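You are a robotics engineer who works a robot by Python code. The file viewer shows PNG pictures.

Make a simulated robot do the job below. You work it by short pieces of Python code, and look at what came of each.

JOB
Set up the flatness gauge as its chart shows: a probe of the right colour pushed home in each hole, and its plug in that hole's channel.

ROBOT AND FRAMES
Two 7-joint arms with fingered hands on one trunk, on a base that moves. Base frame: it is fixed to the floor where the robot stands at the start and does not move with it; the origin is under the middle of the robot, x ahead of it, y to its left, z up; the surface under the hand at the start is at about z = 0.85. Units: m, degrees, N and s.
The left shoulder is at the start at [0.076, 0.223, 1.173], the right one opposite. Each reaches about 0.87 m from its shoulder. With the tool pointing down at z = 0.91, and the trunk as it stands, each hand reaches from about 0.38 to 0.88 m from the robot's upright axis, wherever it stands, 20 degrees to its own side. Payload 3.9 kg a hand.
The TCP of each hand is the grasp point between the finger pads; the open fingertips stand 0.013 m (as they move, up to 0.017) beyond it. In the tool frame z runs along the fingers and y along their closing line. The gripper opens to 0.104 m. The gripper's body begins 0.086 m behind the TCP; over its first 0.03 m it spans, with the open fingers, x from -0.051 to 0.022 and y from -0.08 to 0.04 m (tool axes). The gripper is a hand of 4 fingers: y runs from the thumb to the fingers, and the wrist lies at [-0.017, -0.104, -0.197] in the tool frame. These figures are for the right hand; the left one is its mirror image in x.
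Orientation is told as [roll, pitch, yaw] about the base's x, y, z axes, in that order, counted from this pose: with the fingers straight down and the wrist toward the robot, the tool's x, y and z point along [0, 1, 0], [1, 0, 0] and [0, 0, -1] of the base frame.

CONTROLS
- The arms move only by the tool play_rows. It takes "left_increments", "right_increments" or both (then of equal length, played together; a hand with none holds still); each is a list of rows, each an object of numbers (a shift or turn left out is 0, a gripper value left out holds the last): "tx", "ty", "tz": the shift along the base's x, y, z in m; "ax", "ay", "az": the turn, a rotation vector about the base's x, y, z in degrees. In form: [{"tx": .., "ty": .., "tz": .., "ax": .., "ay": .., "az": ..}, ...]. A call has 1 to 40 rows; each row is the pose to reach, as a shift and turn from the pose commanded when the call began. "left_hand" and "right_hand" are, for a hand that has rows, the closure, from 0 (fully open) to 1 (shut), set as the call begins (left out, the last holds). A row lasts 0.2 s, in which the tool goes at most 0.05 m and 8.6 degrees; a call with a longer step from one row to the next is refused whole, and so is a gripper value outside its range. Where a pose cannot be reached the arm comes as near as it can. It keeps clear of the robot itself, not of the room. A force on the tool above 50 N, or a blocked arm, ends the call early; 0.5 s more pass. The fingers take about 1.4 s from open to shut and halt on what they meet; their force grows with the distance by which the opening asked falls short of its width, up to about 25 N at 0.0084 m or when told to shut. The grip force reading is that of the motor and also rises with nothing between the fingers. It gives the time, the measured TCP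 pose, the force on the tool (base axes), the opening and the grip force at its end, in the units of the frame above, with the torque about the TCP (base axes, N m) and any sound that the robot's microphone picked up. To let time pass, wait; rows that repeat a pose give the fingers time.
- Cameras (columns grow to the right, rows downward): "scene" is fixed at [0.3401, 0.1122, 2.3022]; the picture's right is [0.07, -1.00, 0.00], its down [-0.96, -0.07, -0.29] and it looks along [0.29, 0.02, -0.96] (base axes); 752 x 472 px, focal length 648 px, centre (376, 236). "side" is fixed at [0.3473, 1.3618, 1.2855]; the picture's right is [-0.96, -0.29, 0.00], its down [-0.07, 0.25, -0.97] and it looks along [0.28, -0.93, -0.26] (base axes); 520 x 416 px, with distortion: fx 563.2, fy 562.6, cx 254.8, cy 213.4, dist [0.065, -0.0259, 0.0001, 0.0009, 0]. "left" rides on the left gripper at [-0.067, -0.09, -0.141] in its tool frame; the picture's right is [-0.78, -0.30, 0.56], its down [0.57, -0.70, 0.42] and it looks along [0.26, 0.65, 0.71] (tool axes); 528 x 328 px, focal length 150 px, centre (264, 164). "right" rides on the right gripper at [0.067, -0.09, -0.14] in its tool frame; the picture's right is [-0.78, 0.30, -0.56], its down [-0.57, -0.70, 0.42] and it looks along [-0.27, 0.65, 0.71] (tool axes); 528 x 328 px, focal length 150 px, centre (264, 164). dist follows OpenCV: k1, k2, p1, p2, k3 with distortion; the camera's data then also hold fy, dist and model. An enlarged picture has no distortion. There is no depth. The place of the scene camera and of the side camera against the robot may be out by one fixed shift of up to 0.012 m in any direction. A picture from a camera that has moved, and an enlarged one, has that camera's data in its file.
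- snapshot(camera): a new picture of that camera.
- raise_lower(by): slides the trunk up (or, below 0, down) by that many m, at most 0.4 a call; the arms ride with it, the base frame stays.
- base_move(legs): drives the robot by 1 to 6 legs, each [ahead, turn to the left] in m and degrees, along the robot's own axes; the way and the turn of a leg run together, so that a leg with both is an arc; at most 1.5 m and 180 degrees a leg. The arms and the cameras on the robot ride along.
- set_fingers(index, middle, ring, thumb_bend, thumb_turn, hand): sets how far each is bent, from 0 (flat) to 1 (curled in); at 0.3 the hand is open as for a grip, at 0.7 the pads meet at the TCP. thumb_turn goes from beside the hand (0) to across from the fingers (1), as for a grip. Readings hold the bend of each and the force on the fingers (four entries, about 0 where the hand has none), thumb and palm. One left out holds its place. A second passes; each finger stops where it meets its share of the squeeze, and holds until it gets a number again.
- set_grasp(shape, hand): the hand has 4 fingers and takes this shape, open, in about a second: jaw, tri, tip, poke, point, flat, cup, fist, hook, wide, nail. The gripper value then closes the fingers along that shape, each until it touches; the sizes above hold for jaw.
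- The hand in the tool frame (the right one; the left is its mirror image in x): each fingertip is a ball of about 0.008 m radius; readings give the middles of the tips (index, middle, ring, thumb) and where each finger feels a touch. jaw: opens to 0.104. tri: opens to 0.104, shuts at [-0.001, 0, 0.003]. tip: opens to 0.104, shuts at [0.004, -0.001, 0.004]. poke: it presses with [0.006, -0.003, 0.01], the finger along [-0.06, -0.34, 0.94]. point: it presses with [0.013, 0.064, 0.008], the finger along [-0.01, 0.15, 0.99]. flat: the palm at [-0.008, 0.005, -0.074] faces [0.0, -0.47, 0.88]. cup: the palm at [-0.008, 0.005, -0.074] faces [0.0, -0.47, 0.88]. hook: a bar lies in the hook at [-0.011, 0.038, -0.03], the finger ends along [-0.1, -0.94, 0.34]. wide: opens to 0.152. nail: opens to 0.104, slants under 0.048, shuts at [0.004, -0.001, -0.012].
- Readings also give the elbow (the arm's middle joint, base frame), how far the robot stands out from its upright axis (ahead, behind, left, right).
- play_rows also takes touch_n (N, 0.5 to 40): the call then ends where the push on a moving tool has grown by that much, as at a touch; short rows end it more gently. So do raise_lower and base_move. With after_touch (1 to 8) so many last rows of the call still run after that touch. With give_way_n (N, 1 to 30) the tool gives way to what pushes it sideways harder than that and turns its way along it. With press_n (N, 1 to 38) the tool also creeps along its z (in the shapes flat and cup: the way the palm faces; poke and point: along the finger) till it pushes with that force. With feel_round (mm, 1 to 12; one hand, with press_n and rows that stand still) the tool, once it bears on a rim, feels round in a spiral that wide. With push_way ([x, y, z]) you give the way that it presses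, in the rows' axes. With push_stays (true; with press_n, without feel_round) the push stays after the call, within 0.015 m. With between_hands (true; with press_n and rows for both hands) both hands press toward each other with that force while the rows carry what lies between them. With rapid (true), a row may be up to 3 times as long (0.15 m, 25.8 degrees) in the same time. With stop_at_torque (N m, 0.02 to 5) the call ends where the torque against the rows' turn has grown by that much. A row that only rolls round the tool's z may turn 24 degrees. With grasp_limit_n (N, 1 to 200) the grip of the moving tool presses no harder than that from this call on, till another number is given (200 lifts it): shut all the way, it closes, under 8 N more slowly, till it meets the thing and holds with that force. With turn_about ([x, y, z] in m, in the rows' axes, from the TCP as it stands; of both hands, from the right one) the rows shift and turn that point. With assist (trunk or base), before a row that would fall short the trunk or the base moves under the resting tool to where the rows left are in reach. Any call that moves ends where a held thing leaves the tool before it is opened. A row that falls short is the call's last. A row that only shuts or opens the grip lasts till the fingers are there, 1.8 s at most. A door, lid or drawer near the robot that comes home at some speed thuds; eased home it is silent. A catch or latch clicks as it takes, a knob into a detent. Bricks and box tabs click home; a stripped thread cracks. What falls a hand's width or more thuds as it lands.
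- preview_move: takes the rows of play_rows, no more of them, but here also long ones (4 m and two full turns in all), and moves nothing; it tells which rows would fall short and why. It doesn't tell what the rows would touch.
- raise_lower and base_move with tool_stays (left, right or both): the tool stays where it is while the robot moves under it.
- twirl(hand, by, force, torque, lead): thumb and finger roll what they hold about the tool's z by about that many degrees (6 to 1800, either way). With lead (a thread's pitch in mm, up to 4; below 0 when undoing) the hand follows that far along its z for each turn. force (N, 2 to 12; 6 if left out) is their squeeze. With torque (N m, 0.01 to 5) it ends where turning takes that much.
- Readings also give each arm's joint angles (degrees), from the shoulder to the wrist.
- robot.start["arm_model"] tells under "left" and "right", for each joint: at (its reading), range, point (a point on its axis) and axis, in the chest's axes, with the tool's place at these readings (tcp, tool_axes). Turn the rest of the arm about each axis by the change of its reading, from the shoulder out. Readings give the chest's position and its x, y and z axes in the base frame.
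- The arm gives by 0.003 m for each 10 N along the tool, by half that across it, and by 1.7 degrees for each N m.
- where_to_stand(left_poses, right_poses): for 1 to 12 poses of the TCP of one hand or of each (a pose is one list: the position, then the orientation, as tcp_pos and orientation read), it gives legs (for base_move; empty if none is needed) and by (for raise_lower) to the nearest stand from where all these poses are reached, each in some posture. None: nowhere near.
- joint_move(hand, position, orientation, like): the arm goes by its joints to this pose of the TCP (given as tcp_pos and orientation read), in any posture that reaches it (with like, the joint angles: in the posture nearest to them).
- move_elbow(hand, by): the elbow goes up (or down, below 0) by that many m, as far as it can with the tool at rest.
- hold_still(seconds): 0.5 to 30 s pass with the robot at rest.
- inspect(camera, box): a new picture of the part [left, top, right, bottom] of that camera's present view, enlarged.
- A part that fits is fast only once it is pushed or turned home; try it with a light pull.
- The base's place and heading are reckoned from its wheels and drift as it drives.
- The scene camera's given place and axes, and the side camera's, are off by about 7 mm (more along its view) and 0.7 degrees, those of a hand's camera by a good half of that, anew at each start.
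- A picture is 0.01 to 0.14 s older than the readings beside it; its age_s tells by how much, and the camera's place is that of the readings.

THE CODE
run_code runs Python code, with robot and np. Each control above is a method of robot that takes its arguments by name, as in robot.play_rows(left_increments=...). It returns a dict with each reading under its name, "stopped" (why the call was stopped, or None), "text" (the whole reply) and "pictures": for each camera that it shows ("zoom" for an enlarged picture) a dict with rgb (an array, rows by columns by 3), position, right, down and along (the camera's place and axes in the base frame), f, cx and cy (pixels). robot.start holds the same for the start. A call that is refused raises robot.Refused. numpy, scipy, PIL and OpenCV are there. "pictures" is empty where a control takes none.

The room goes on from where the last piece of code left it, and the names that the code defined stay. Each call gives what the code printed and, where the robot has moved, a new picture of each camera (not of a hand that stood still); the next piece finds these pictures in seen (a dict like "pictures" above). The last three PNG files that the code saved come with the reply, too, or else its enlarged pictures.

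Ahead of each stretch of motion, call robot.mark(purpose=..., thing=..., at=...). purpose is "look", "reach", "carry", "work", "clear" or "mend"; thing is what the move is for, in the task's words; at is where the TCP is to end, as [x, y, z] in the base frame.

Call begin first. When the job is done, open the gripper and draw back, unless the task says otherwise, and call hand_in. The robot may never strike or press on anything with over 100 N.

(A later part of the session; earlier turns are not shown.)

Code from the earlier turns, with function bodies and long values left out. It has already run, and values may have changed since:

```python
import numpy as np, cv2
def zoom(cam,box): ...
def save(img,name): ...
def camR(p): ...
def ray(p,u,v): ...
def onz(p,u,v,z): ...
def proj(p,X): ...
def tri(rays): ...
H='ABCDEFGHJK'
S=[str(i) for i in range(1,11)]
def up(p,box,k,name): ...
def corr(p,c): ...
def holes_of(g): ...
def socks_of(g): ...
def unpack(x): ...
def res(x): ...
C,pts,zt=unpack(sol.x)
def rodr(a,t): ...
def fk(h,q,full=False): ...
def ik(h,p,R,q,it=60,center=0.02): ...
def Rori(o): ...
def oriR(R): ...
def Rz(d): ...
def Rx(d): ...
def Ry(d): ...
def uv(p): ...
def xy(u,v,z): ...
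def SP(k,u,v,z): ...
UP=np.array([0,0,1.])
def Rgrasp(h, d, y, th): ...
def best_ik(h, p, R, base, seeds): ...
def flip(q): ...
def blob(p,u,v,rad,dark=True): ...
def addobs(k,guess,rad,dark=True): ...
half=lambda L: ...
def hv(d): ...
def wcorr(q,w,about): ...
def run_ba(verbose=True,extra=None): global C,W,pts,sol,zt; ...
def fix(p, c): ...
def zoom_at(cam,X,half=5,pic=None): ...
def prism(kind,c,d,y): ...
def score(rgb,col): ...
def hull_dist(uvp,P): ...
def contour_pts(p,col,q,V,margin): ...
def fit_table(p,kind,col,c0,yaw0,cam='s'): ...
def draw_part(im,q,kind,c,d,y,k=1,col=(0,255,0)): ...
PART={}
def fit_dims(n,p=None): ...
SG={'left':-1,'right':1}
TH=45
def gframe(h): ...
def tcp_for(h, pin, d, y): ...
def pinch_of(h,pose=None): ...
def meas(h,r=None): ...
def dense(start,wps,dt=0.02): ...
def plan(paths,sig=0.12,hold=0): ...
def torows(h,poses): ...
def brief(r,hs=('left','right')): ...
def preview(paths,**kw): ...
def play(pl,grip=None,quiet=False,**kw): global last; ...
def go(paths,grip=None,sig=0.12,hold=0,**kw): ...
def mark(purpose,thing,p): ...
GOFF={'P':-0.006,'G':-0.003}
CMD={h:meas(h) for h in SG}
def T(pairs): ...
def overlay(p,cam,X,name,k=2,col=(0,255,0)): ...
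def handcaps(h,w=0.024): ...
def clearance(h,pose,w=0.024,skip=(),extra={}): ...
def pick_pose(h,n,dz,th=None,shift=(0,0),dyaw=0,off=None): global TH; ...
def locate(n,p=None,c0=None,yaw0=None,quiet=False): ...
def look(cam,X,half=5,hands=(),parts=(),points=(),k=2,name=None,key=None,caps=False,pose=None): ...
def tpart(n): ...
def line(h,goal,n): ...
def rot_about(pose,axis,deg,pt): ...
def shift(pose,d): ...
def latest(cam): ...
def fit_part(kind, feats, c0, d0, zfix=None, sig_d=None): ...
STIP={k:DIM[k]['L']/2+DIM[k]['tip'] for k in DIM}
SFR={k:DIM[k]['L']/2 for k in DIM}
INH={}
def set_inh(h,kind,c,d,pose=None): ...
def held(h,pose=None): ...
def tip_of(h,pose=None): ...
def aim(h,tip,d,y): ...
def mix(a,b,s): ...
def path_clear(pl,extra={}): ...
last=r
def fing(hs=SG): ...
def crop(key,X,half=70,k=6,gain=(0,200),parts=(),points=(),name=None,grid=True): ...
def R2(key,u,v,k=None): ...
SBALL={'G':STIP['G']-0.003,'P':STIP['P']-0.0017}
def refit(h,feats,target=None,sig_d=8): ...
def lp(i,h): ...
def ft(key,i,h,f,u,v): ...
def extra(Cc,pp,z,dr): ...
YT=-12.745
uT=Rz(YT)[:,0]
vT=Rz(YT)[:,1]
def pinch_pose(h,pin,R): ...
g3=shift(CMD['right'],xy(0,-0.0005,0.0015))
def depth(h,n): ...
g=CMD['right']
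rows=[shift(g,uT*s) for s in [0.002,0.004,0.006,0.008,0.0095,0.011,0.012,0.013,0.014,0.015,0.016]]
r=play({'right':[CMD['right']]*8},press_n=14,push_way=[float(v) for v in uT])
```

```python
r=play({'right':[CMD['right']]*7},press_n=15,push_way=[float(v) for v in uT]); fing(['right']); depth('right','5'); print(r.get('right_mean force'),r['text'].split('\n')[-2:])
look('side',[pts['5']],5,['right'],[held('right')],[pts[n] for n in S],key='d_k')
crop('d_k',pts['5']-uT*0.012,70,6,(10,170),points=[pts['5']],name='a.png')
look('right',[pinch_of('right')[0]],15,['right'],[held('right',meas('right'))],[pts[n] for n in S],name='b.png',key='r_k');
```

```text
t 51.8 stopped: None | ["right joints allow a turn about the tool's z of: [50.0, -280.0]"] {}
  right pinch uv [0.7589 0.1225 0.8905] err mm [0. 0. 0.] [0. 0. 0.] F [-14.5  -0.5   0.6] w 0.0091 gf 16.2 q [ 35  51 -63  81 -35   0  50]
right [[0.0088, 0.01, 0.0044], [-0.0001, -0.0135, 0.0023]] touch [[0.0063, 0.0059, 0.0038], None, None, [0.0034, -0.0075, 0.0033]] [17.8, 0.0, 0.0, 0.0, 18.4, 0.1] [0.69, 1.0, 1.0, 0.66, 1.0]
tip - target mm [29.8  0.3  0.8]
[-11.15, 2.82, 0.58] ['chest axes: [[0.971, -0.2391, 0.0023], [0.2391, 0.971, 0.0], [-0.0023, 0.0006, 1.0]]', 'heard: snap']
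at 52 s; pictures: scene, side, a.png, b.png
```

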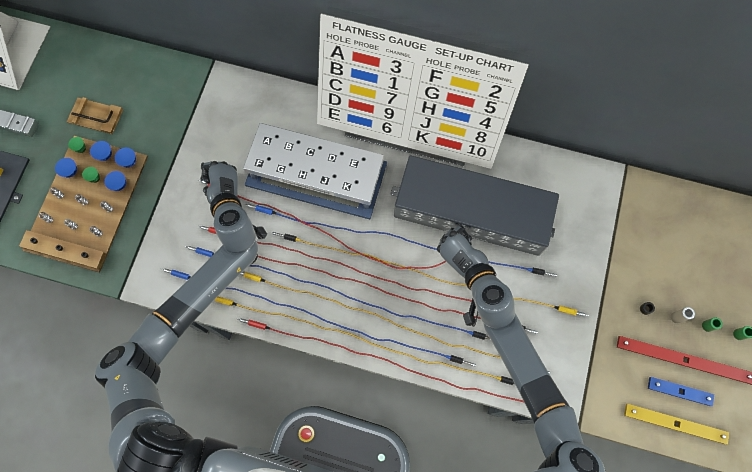

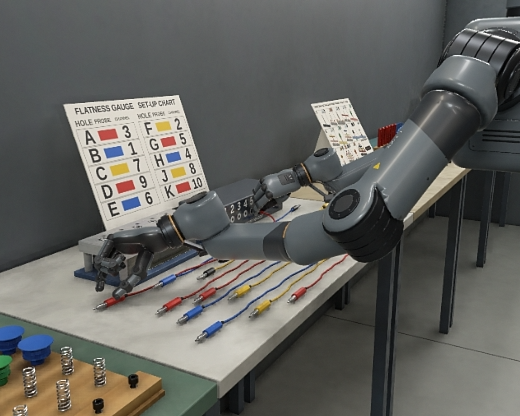

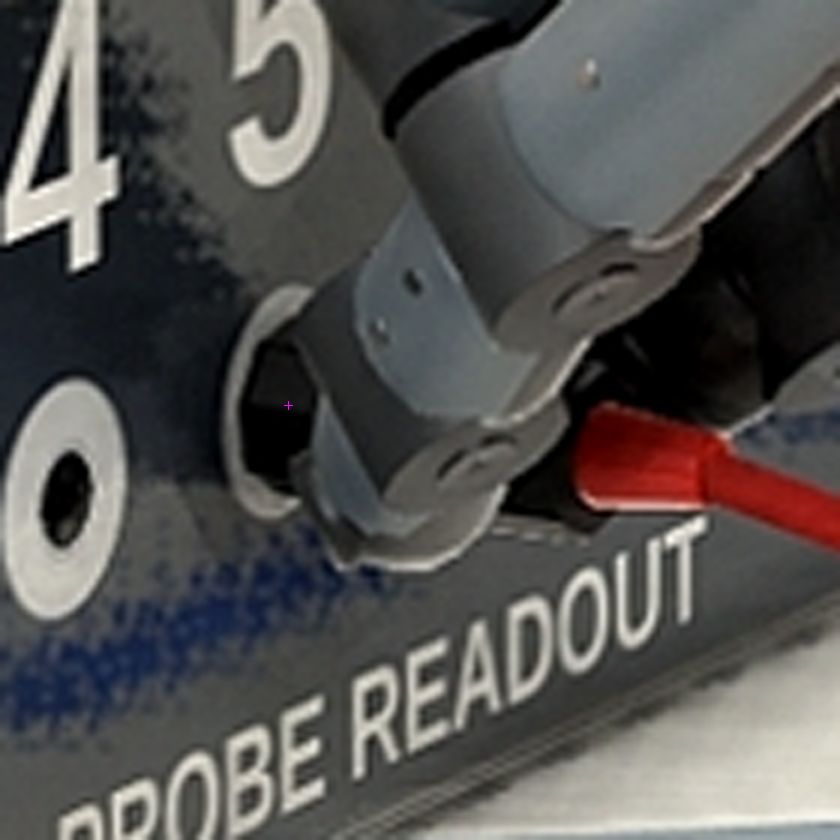

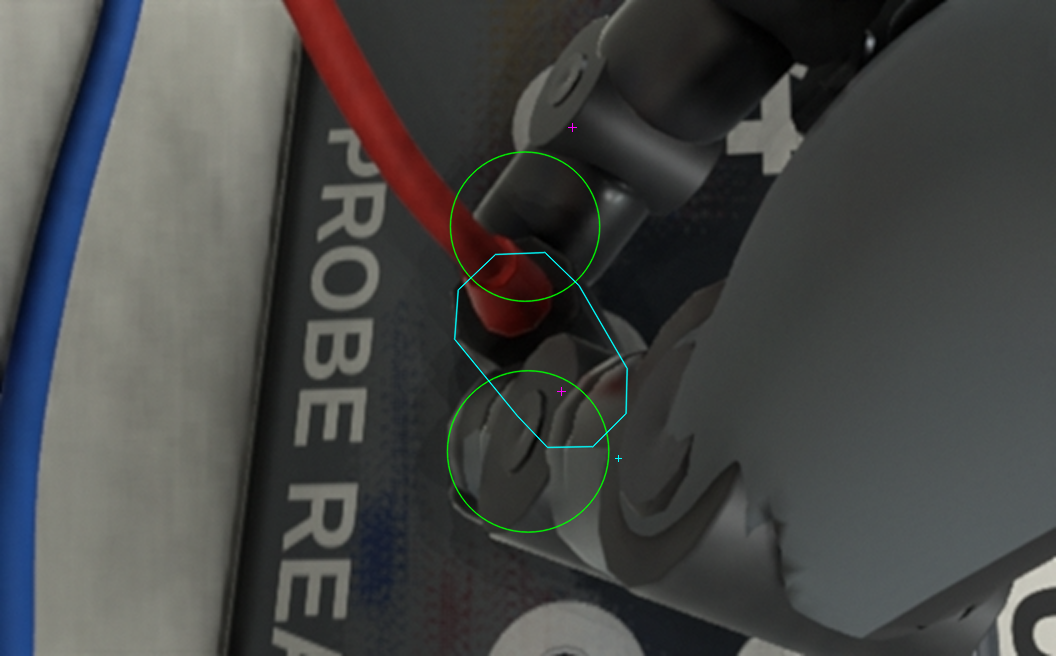

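```python
g=CMD['right']
r=play({'right':[shift(g,-uT*0.0015),shift(g,-uT*0.003),shift(g,-uT*0.003)]}); depth('right','5'); print(r.get('right_mean force'))
INH.pop('right')
for n in ['G1','P1']: 
    if n=='G1': PART[n]=(PART[n][0]+xy(-0.002,0,0),PART[n][1]); save(locate(n),'d.png')
look('side',[pinch_of('left')[0]+UP*0.0],5,['left'],name='a.png',key='d_l7')
look('left',[pinch_of('left')[0]-UP*0.01],15,['left'],name='b.png',key='l_p7')
look('scene',[pinch_of('left')[0]+vT*0.02],5,['left'],name='c.png',key='s_l7',k=2);
```

```text
t 52.5 stopped: None | ["right joints allow a turn about the tool's z of: [50.0, -280.0]"] {}
  right pinch uv [0.7585 0.1224 0.8903] err mm [ 2.6 -0.1 -0.2] [ 0.  -0.1 -0. ] F [-9.8  0.9  0.6] w 0.0091 gf 16.5 q [ 35  52 -63  81 -35   0  50]
tip - target mm [29.4  0.2  0.7]
None
G1 uv [ 0.7413 -0.0726  0.8563] rel yaw -87.0 res 0.38
at 53 s; pictures: scene, side, a.png, b.png, c.png
```

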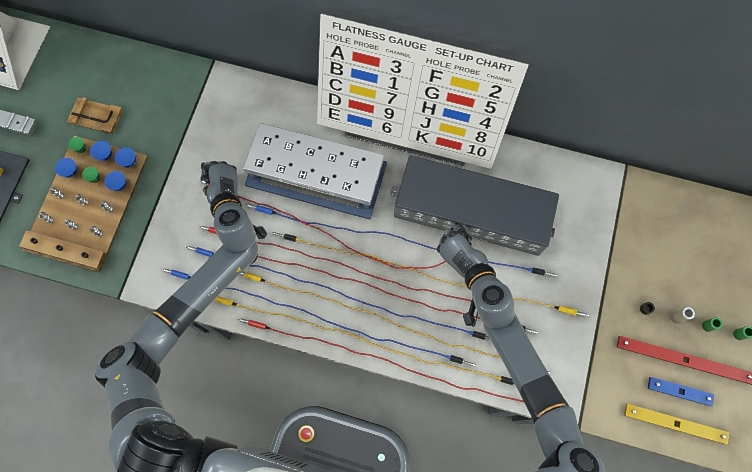

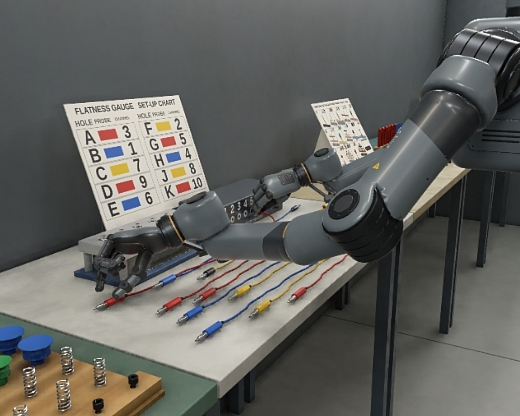

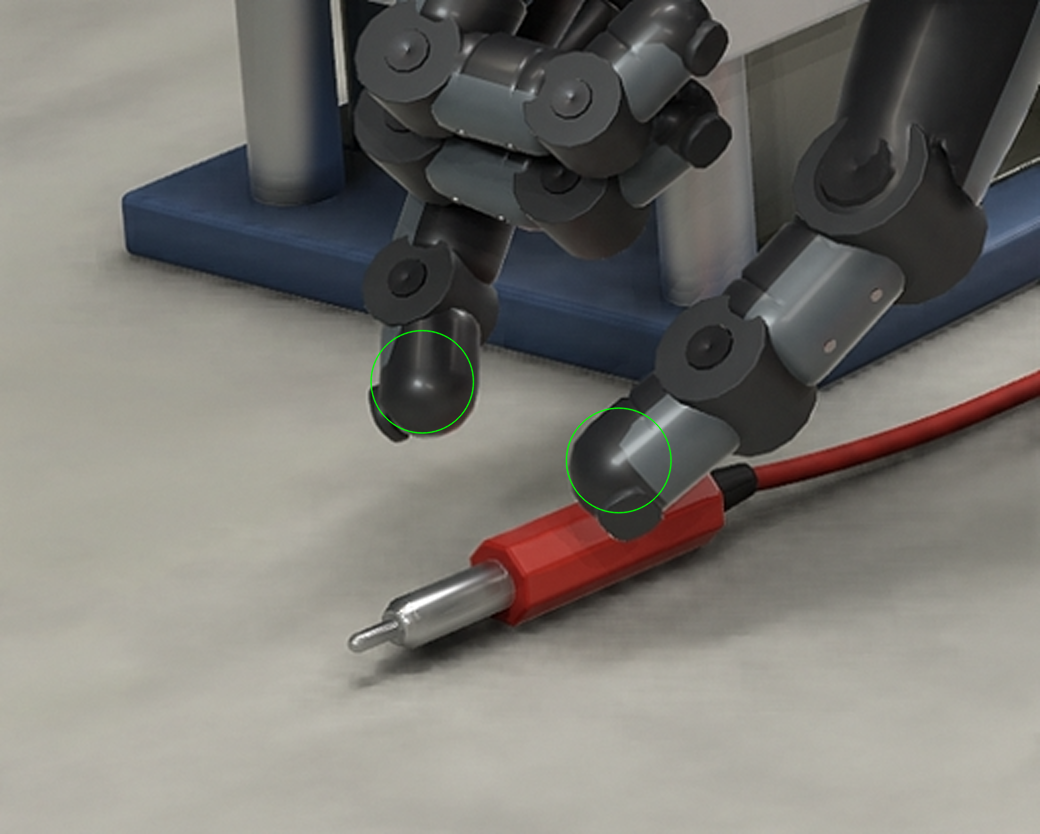

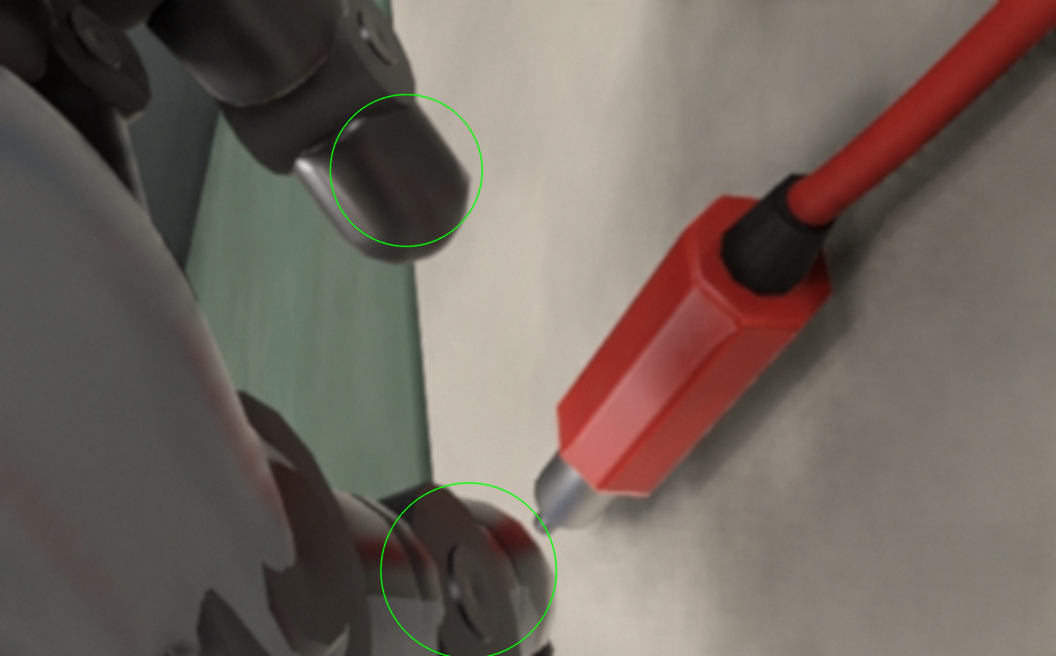

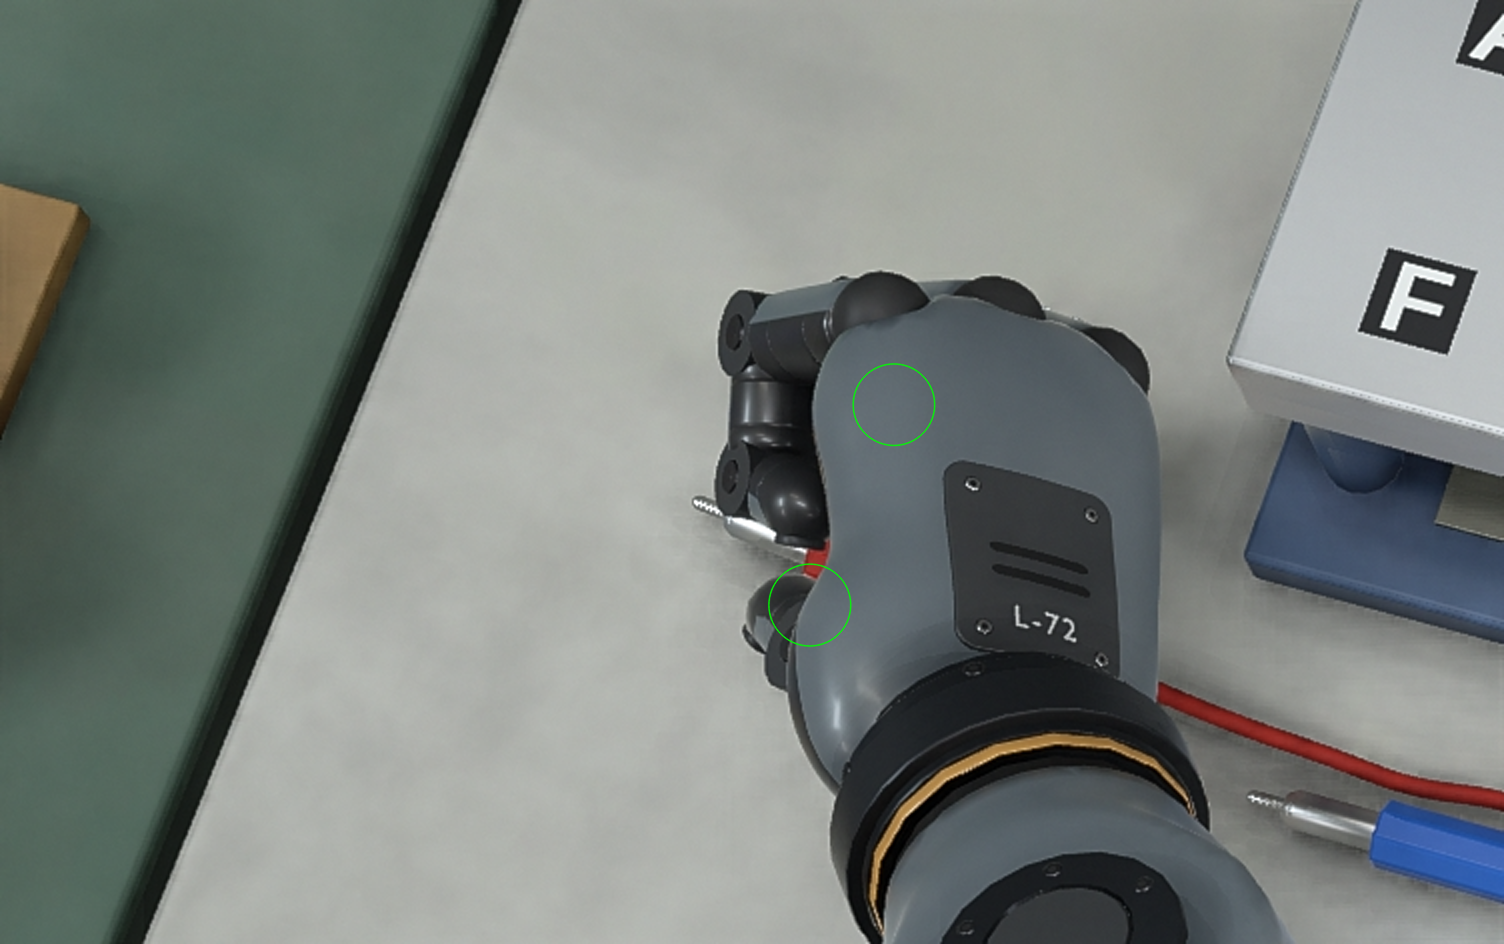

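```python
g=CMD['right']
r=play({'right':[shift(g,-uT*s) for s in (0.003,0.006,0.008,0.008,0.008)]}); print(r.get('right_mean force'),r['text'].split('\n')[-1])
CMD['left']=shift(CMD['left'],xy(-0.0014,0.001,-0.0018))
c,d,e=fit_part('P',[('d_l7',358,642,SBALL['P']),('d_l7',500,585,SFR['P']),('d_l7',752,478,None),('s_l7',700,502,SBALL['P']),('s_l7',805,555,None)],pinch_of('left')[0],vT,zt+0.006)
print(uv(c),np.degrees(np.arctan2(d@vT,d@uT)),e)
c2,d2,e=fit_part('P',[('l_p7',762,262,-SFR['P']),('l_p7',541,524,SBALL['P'])],pinch_of('left')[0],vT,zt+0.006)
print(uv(c2),np.degrees(np.arctan2(d2@vT,d2@uT)),e)
print(uv(pinch_of('left')[0]),uv(pinch_of('left',meas('left'))[0]))
```

```text
t 53.6 stopped: None | ["right joints allow a turn about the tool's z of: [50.0, -280.0]"] {}
  right pinch uv [0.7572 0.1221 0.8892] err mm [ 9.2 -0.4 -1.3] [-0.1 -0.4 -0.1] F [ 2.3  2.8 -0.1] w 0.0089 gf 16.2 q [ 34  52 -62  82 -35  -1  50]
[1.94, 1.54, 0.07] chest axes: [[0.9712, -0.2382, -0.0006], [0.2382, 0.9712, -0.0005], [0.0007, 0.0003, 1.0]]
[0.7347 0.7037 0.8574] 82.16293387207308 [-0.1 -0.2  0.2 -0.2 -0.  -0.2 -0.7 -0.1 -0.5 -0.2  1.1 -0.3 -0.3 -0.8  0.3  0.   1.1 -0.1]
[0.7367 0.7059 0.8565] 84.62567525174096 [-0.4  0.4 -0.1  0.6 -0.5  0.1 -0.2 -0.2 -0.9  0.2 -0.   0.3  0.5]
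[0.7414 0.7132 0.8777] [0.7424 0.7144 0.8777]
at 54 s; pictures: scene, side
```

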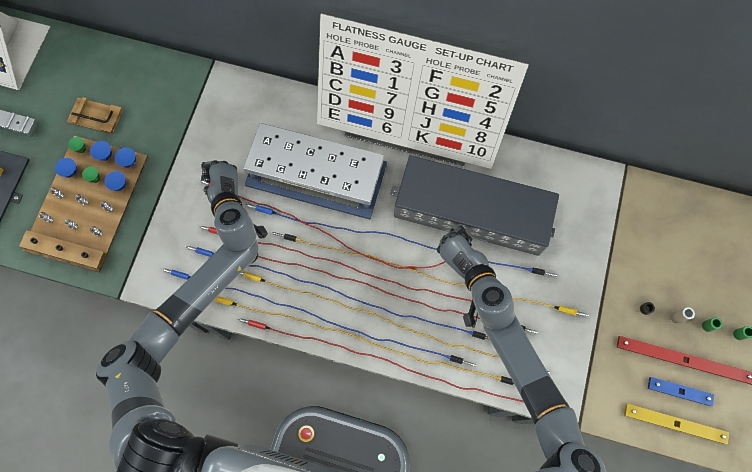

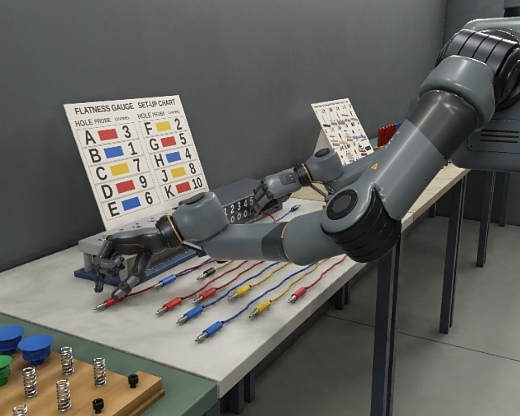

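```python
KS=1500.
def sync_force(h):
    p,R=meas(h); F=np.array(last.get(h+'_mean force') or last[h+'_wrist_force']); CMD[h]=(p-F/KS,CMD[h][1])
sync_force('right')
PART['P0']=(xy(0.7355,0.7045,zt+0.006),YT+83)
ZP=0.8580
def pick_pose(h,n,dz=0,shift_=(0,0),pre=6,roll=5,off=None,th=None):
    global TH
    keep=TH
    if th is not None: TH=th
    c,yaw=PART[n]; d=Rz(yaw)[:,0]
    pin=c+d*(GOFF[n[0]] if off is None else off)+xy(shift_[0],shift_[1],0); pin[2]=ZP+dz
    d=Rz(yaw-SG[h]*pre)[:,0]; y=np.cross(UP,d); y=y if y@uT>0 else -y
    y=y*np.cos(np.radians(roll))-UP*np.sin(np.radians(roll))
    out=tcp_for(h,pin,d,y); TH=keep; return out
gL=pick_pose('left','P0',0,pre=3,off=0.005); print(clearance('left',gL,0.019))
for pre in (-30,-35,-40): print(pre,clearance('right',pick_pose('right','G1',0,pre=pre,roll=0,off=0.002)))
gR=pick_pose('right','G1',0.03,pre=-36,roll=0,off=0.002)
a=CMD['right']
paths={'left':[pick_pose('left','P0',0.012,pre=3,off=0.005)+(0.03,),gL+(0.02,)],
       'right':[shift(a,UP*0.001)+(0.002,),shift(a,xy(-0.012,0,0.025))+(0.08,),shift(gR,xy(-0.008,0.02,0.03)),gR+(0.1,)]}
pl=plan(paths); path_clear(pl); print(preview(paths))
mark('reach','red probe; right hand on to the blue plug',gL[0])
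r=play(pl,{'left':0.80,'right':0.76}); fing()
look('side',[pinch_of('left')[0]+UP*0.0],5,['left'],[tpart('P0')],name='a.png',key='d_l7')
look('left',[pinch_of('left')[0]],15,['left'],[tpart('P0')],name='b.png',key='l_p7')
look('scene',[pinch_of('right')[0]+vT*0.06],5,['right'],[tpart('G1')],name='c.png',key='s_l7',k=2);
```

```text
{'plate': (3, 'idx'), 'under': (7, 'idx'), 'table': (9, 'thumb')}
-30 {'box': (4, 'idx'), 'table': (6, 'thumb')}
-35 {'box': (8, 'idx'), 'table': (6, 'thumb')}
-40 {'box': (11, 'idx'), 'table': (6, 'thumb')}
left 15 rows; least clearance {'plate': (3, 'idx', 6), 'under': (7, 'idx', 12), 'table': (9, 'idx', 13)}
right 15 rows; least clearance {'box': (9, 'mr', 0)}
every row is in reach
left fingertips at the last pose, as now bent (base frame): [[0.894, 0.524, 0.858], [0.861, 0.507, 0.903], [0.856, 0.515, 0.922], [0.853, 0.535, 0.859]]
right fingertips at the last pose, as now bent (base frame): [[0.716, -0.23, 0.888], [0.684, -0.209, 0.94], [0.68, -0.218, 0.958], [0.695, -0.242, 0.89]]
t 56.9 stopped: None | ["left joints allow a turn about the tool's z of: [110.0, -80.0]", "right joints allow a turn about the tool's z of: [160.0, -70.0]"] {}
  left pinch uv [0.7363 0.709  0.8611] err mm [ 0.1 -0.5  3.1] [-0.1 -0.3  0. ] F [-1.2 -0.1  1.7] w 0.0184 gf 0.1 q [ 19  39 -34  75 -22 -62  41]
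  right pinch uv [ 0.7423 -0.0748  0.8879] err mm [ 1.  -0.2 -0.1] [-0.1 -0.  -0.2] F [-0.5 -0.5  0.6] w 0.0255 gf 0.0 q [ 31  65 -67  91 -25 -39  63]
left [[-0.0079, 0.017, 0.0048], [-0.0006, -0.0189, 0.0035]] touch [[-0.0131, 0.0178, 0.0135], None, None, None] [2.5, 0.0, 0.1, 0.0, 0.0, 0.1] [0.62, 0.93, 0.95, 0.63, 1.0]
right [[0.0078, 0.0182, 0.0039], [0.0001, -0.02, 0.0018]] touch None [0.0, 0.0, 0.0, 0.1, 0.0, 0.1] [0.61, 0.93, 0.95, 0.59, 1.0]
at 57 s; pictures: scene, right, left, side, a.png, b.png, c.png
```

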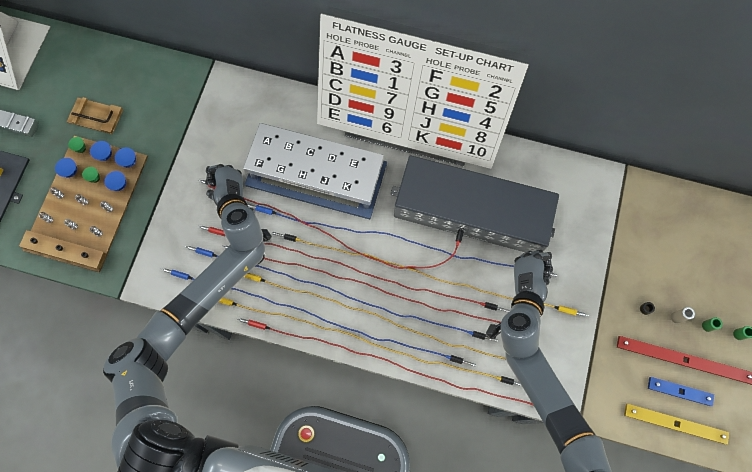

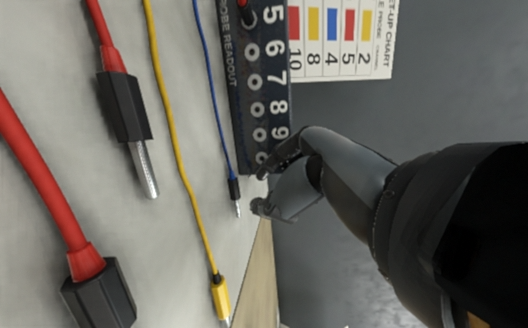

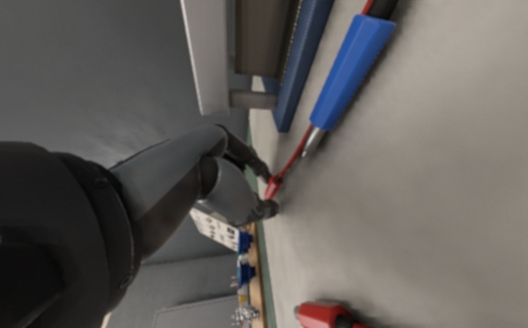

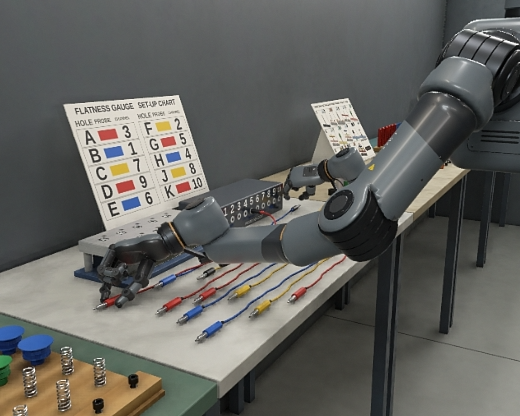

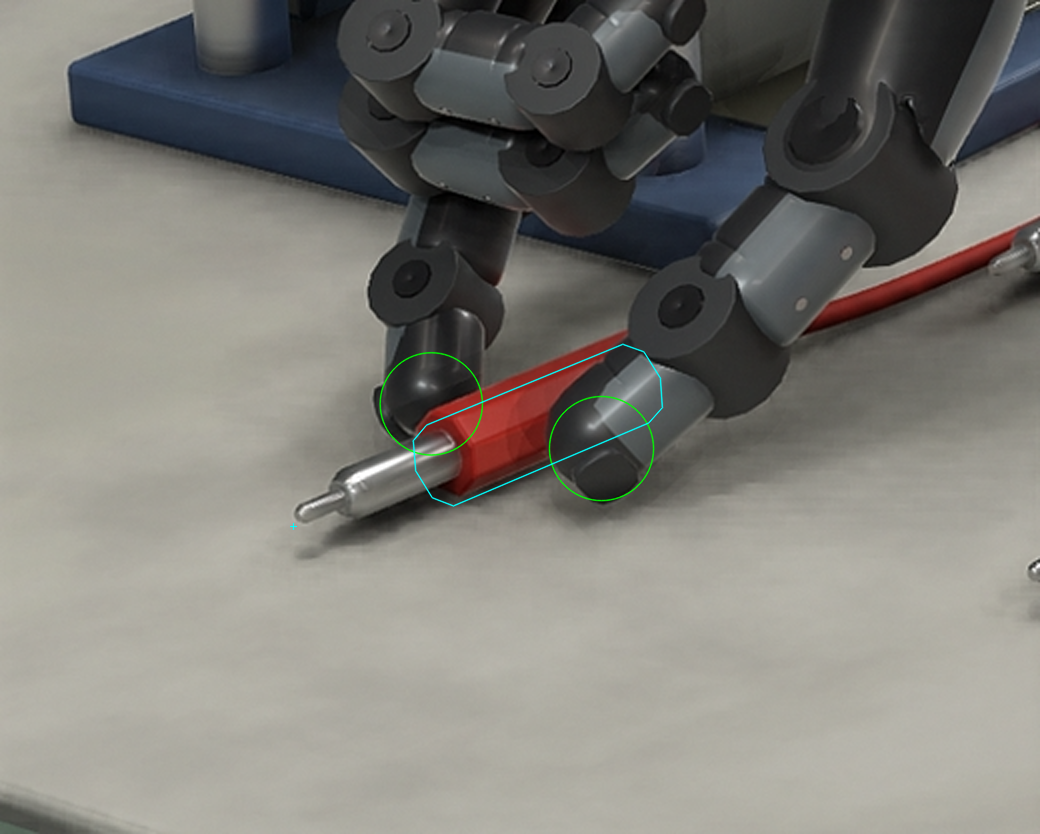

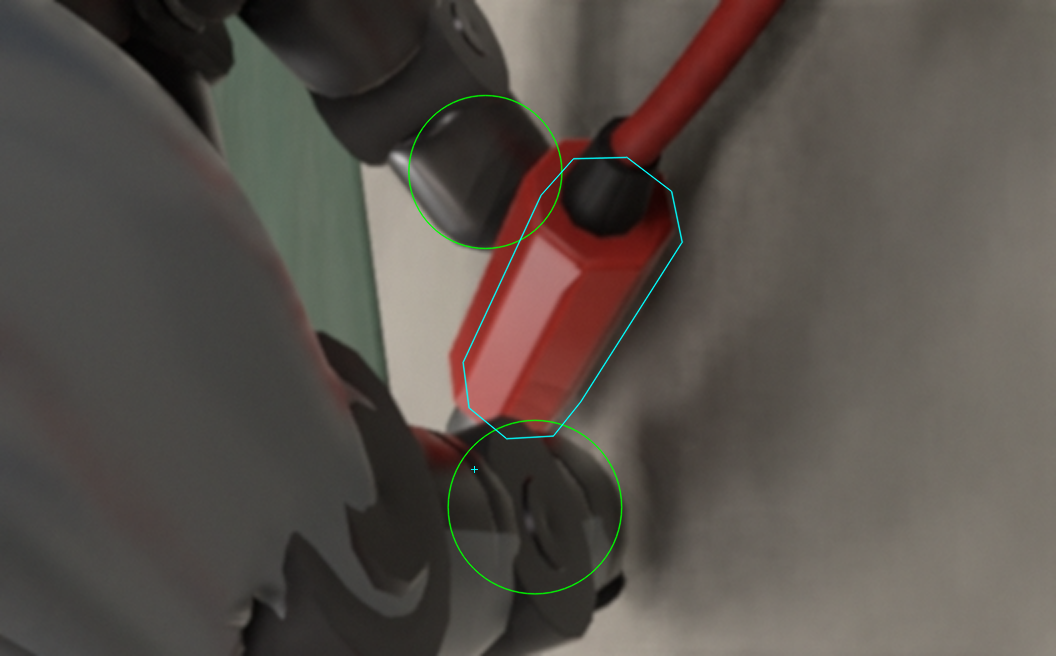

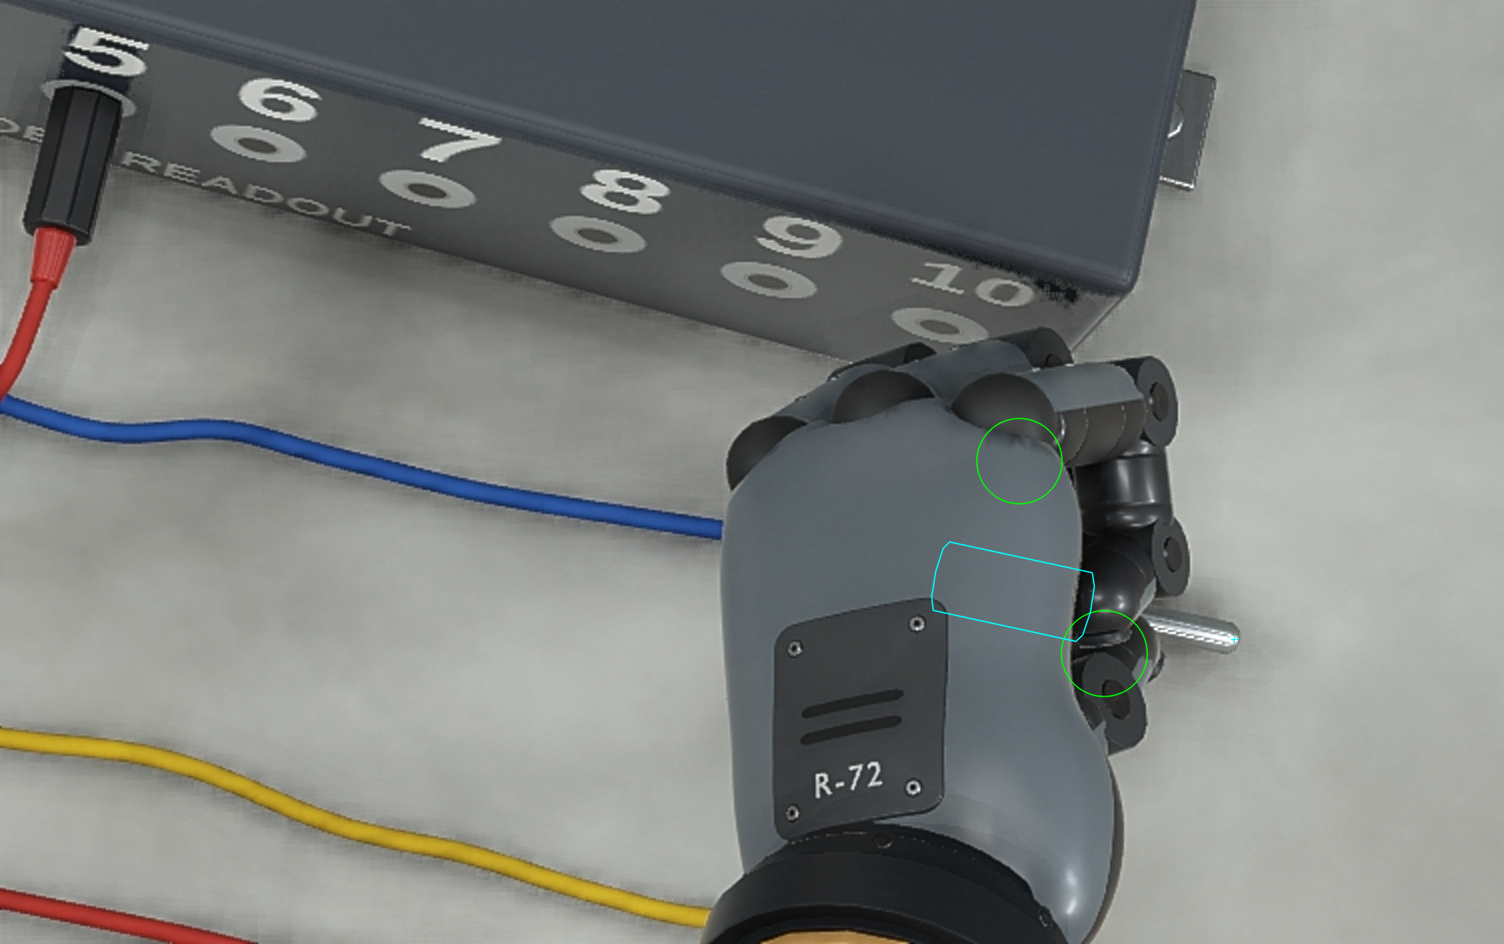

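```python
ZP=0.8590
gL=pick_pose('left','P0',0,pre=3,off=0.005,roll=0.5,shift_=(0.0005,0))
r=play({'left':line('left',gL,2)+[gL]},quiet=False); fing(['left'])
r=play({'left':[gL]*2},{'left':1.0},grasp_limit_n=7); fing(['left'])
look('side',[pinch_of('left')[0]+UP*0.0],5,['left'],[tpart('P0')],name='a.png',key='d_l7')
look('left',[pinch_of('left')[0]],15,['left'],[tpart('P0')],name='b.png',key='l_p7')
look('scene',[pinch_of('left')[0]+vT*0.02],5,['left'],[tpart('P0')],name='c.png',key='s_l7',k=2);
```

```text
t 57.8 stopped: None | ["left joints allow a turn about the tool's z of: [120.0, -80.0]"] {}
  left pinch uv [0.7357 0.7097 0.8597] err mm [-0.9  0.2  0.7] [-0.1 -0.  -0. ] F [-0.8 -0.2  2.3] w 0.0192 gf 0.1 q [ 18  39 -34  75 -26 -60  47]
left [[-0.0079, 0.017, 0.0048], [0.0012, -0.0189, 0.0033]] touch [None, None, None, [-0.0011, -0.0226, 0.0131]] [0.0, 0.1, 0.0, 0.0, 2.7, 0.0] [0.62, 0.93, 0.95, 0.62, 1.0]
t 59.1 stopped: None | ["left joints allow a turn about the tool's z of: [120.0, -80.0]"] {}
  left pinch uv [0.7354 0.7106 0.8592] err mm [-1.2  1.2  0.2] [-0.1 -0.  -0. ] F [-0.  -1.1  0.3] w 0.0084 gf 3.3 q [ 18  39 -34  75 -26 -60  47]
left [[-0.0084, 0.0107, 0.0039], [0.0011, -0.015, 0.0029]] touch [[-0.0069, 0.0049, 0.0056], None, None, [-0.0026, -0.0094, 0.0039]] [3.5, 0.0, 0.0, 0.0, 3.2, 0.0] [0.68, 0.96, 0.98, 0.66, 1.0]
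at 59 s; pictures: scene, left, side, a.png, b.png, c.png
```

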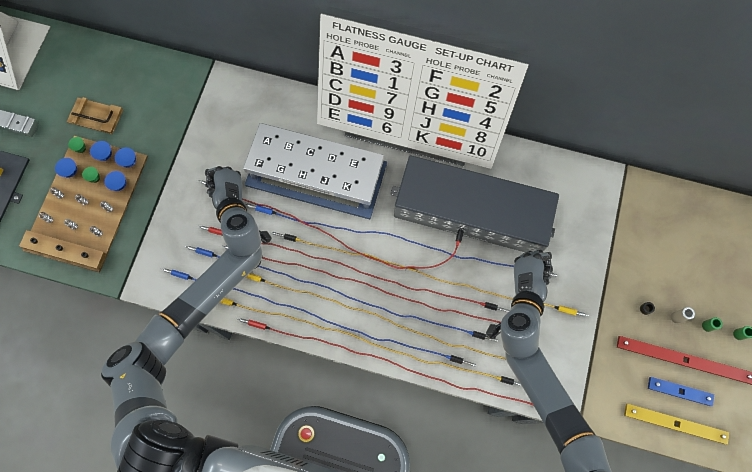

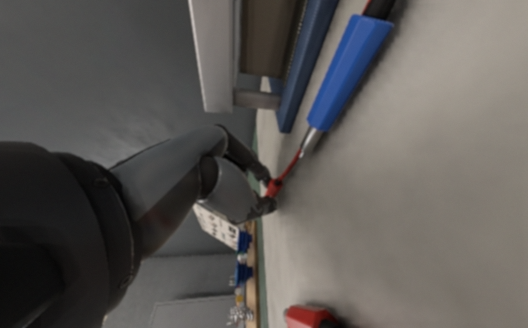

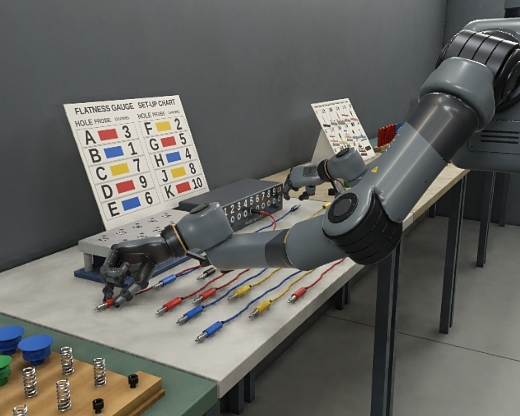

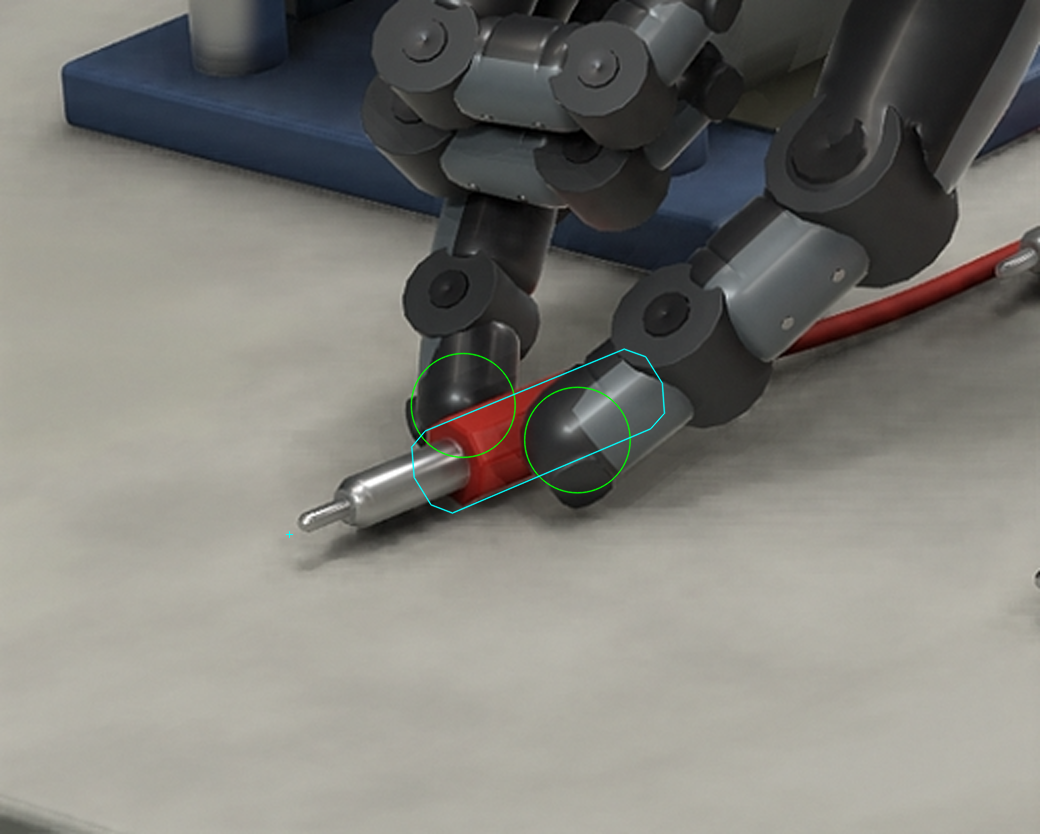

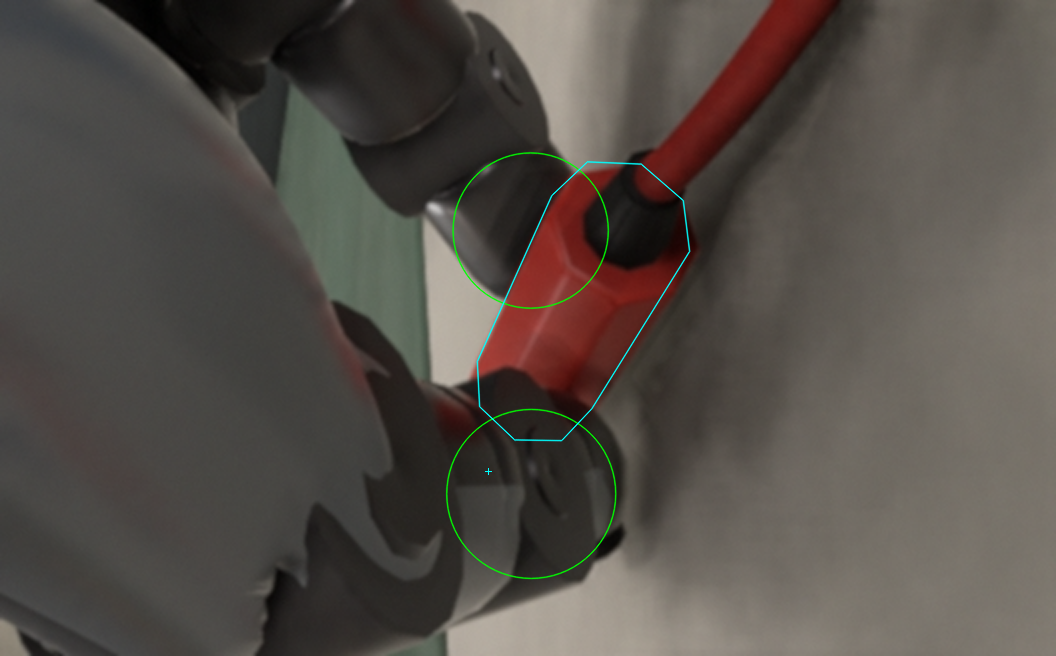

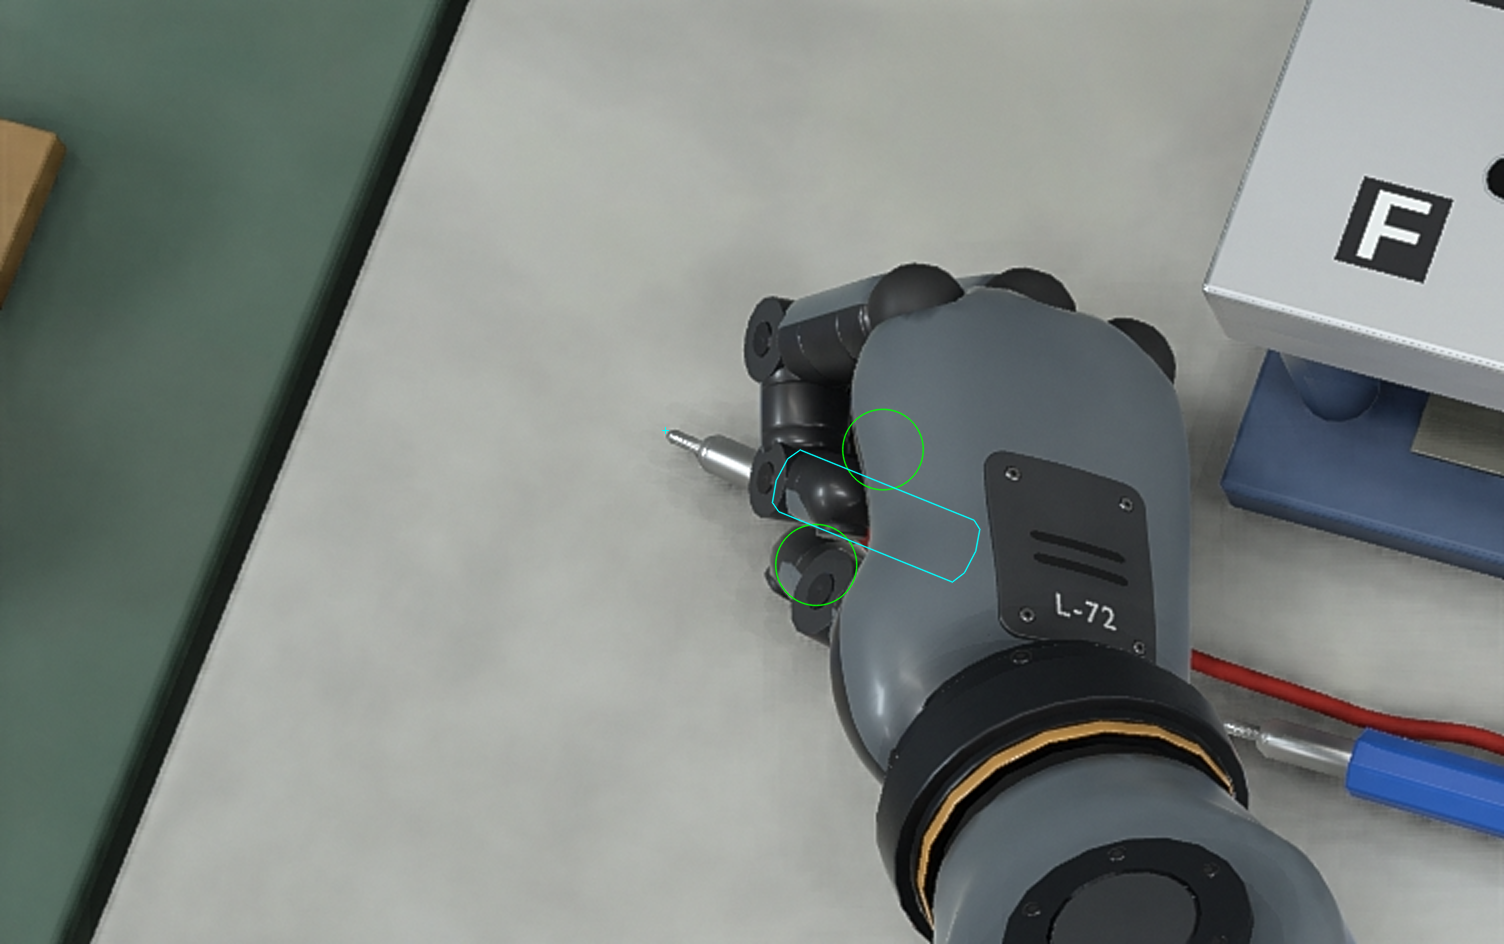

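```python
k_,c,d,y=tpart('P0'); set_inh('left','P',c-d*0.0008,d)
gL=aim('left',pts['G']+UP*0.008,-UP,Rz(10)@uT)
a=CMD['left']; m=mix(a,gL,0.55); m[0][2]=1.02; w1=mix(a,gL,0.08); w1=(a[0]+xy(-0.012,0.003,0.055),w1[1])
paths={'left':[shift(a,UP*0.006)+(0.02,),w1+(0.1,),m,shift(gL,UP*0.025),gL+(0.08,)]}
pl=plan(paths); path_clear(pl)
mark('carry','red probe to hole G',gL[0])
r=play(pl); fing(['left'])
def hover_pics(h,n):
    t=tip_of(h); d=held(h)[2]
    look('side',[t-d*0.02],5,key='d_h'); look('scene',[t],5,key='s_h')
    P=[pts[n]]
    a=crop('d_h',t-d*0.022,100,4,(10,220),points=P); b=crop('s_h',t-d*0.01,66,6,(10,220),points=P)
    hh=max(a.shape[0],b.shape[0]); pad=lambda im:cv2.copyMakeBorder(im,0,hh-im.shape[0],0,0,cv2.BORDER_CONSTANT)
    save(a,'a.png'); save(b,'b.png')
hover_pics('left','G')
look('left',[pinch_of('left')[0]],15,['left'],[held('left',meas('left'))],[pts[n] for n in H],name='c.png',key='l_h');
```

```text
left in hand: c [-5.8 -0.8  3. ] d(deg y,n) [ 3. -0.]
left 20 rows; least clearance {'plate': (6, 'idx', 0), 'under': (11, 'idx', 0), 'table': (8, 'thumb', 0), 'tip-table': (7, '', 0), 'tip-plate': (8, '', 19)}
t 63.4 stopped: None | ["left joints allow a turn about the tool's z of: [70.0, -80.0]"] {}
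  left pinch uv [0.811  0.5368 0.9801] err mm [0.1 0.7 1. ] [ 0.1  0.1 -0.1] F [-0.9 -1.5 -0.8] w 0.0077 gf 3.5 q [ 29  23   4  81  39 -69  44]
left [[-0.0084, 0.0107, 0.0039], [0.0004, -0.0134, 0.0032]] touch [[-0.006, 0.0054, 0.005], None, None, [-0.0019, -0.0076, 0.0038]] [2.7, 0.0, 0.0, 0.1, 2.8, 0.0] [0.67, 0.97, 0.99, 0.66, 1.0]
at 63 s; pictures: scene, left, side, a.png, b.png, c.png
```

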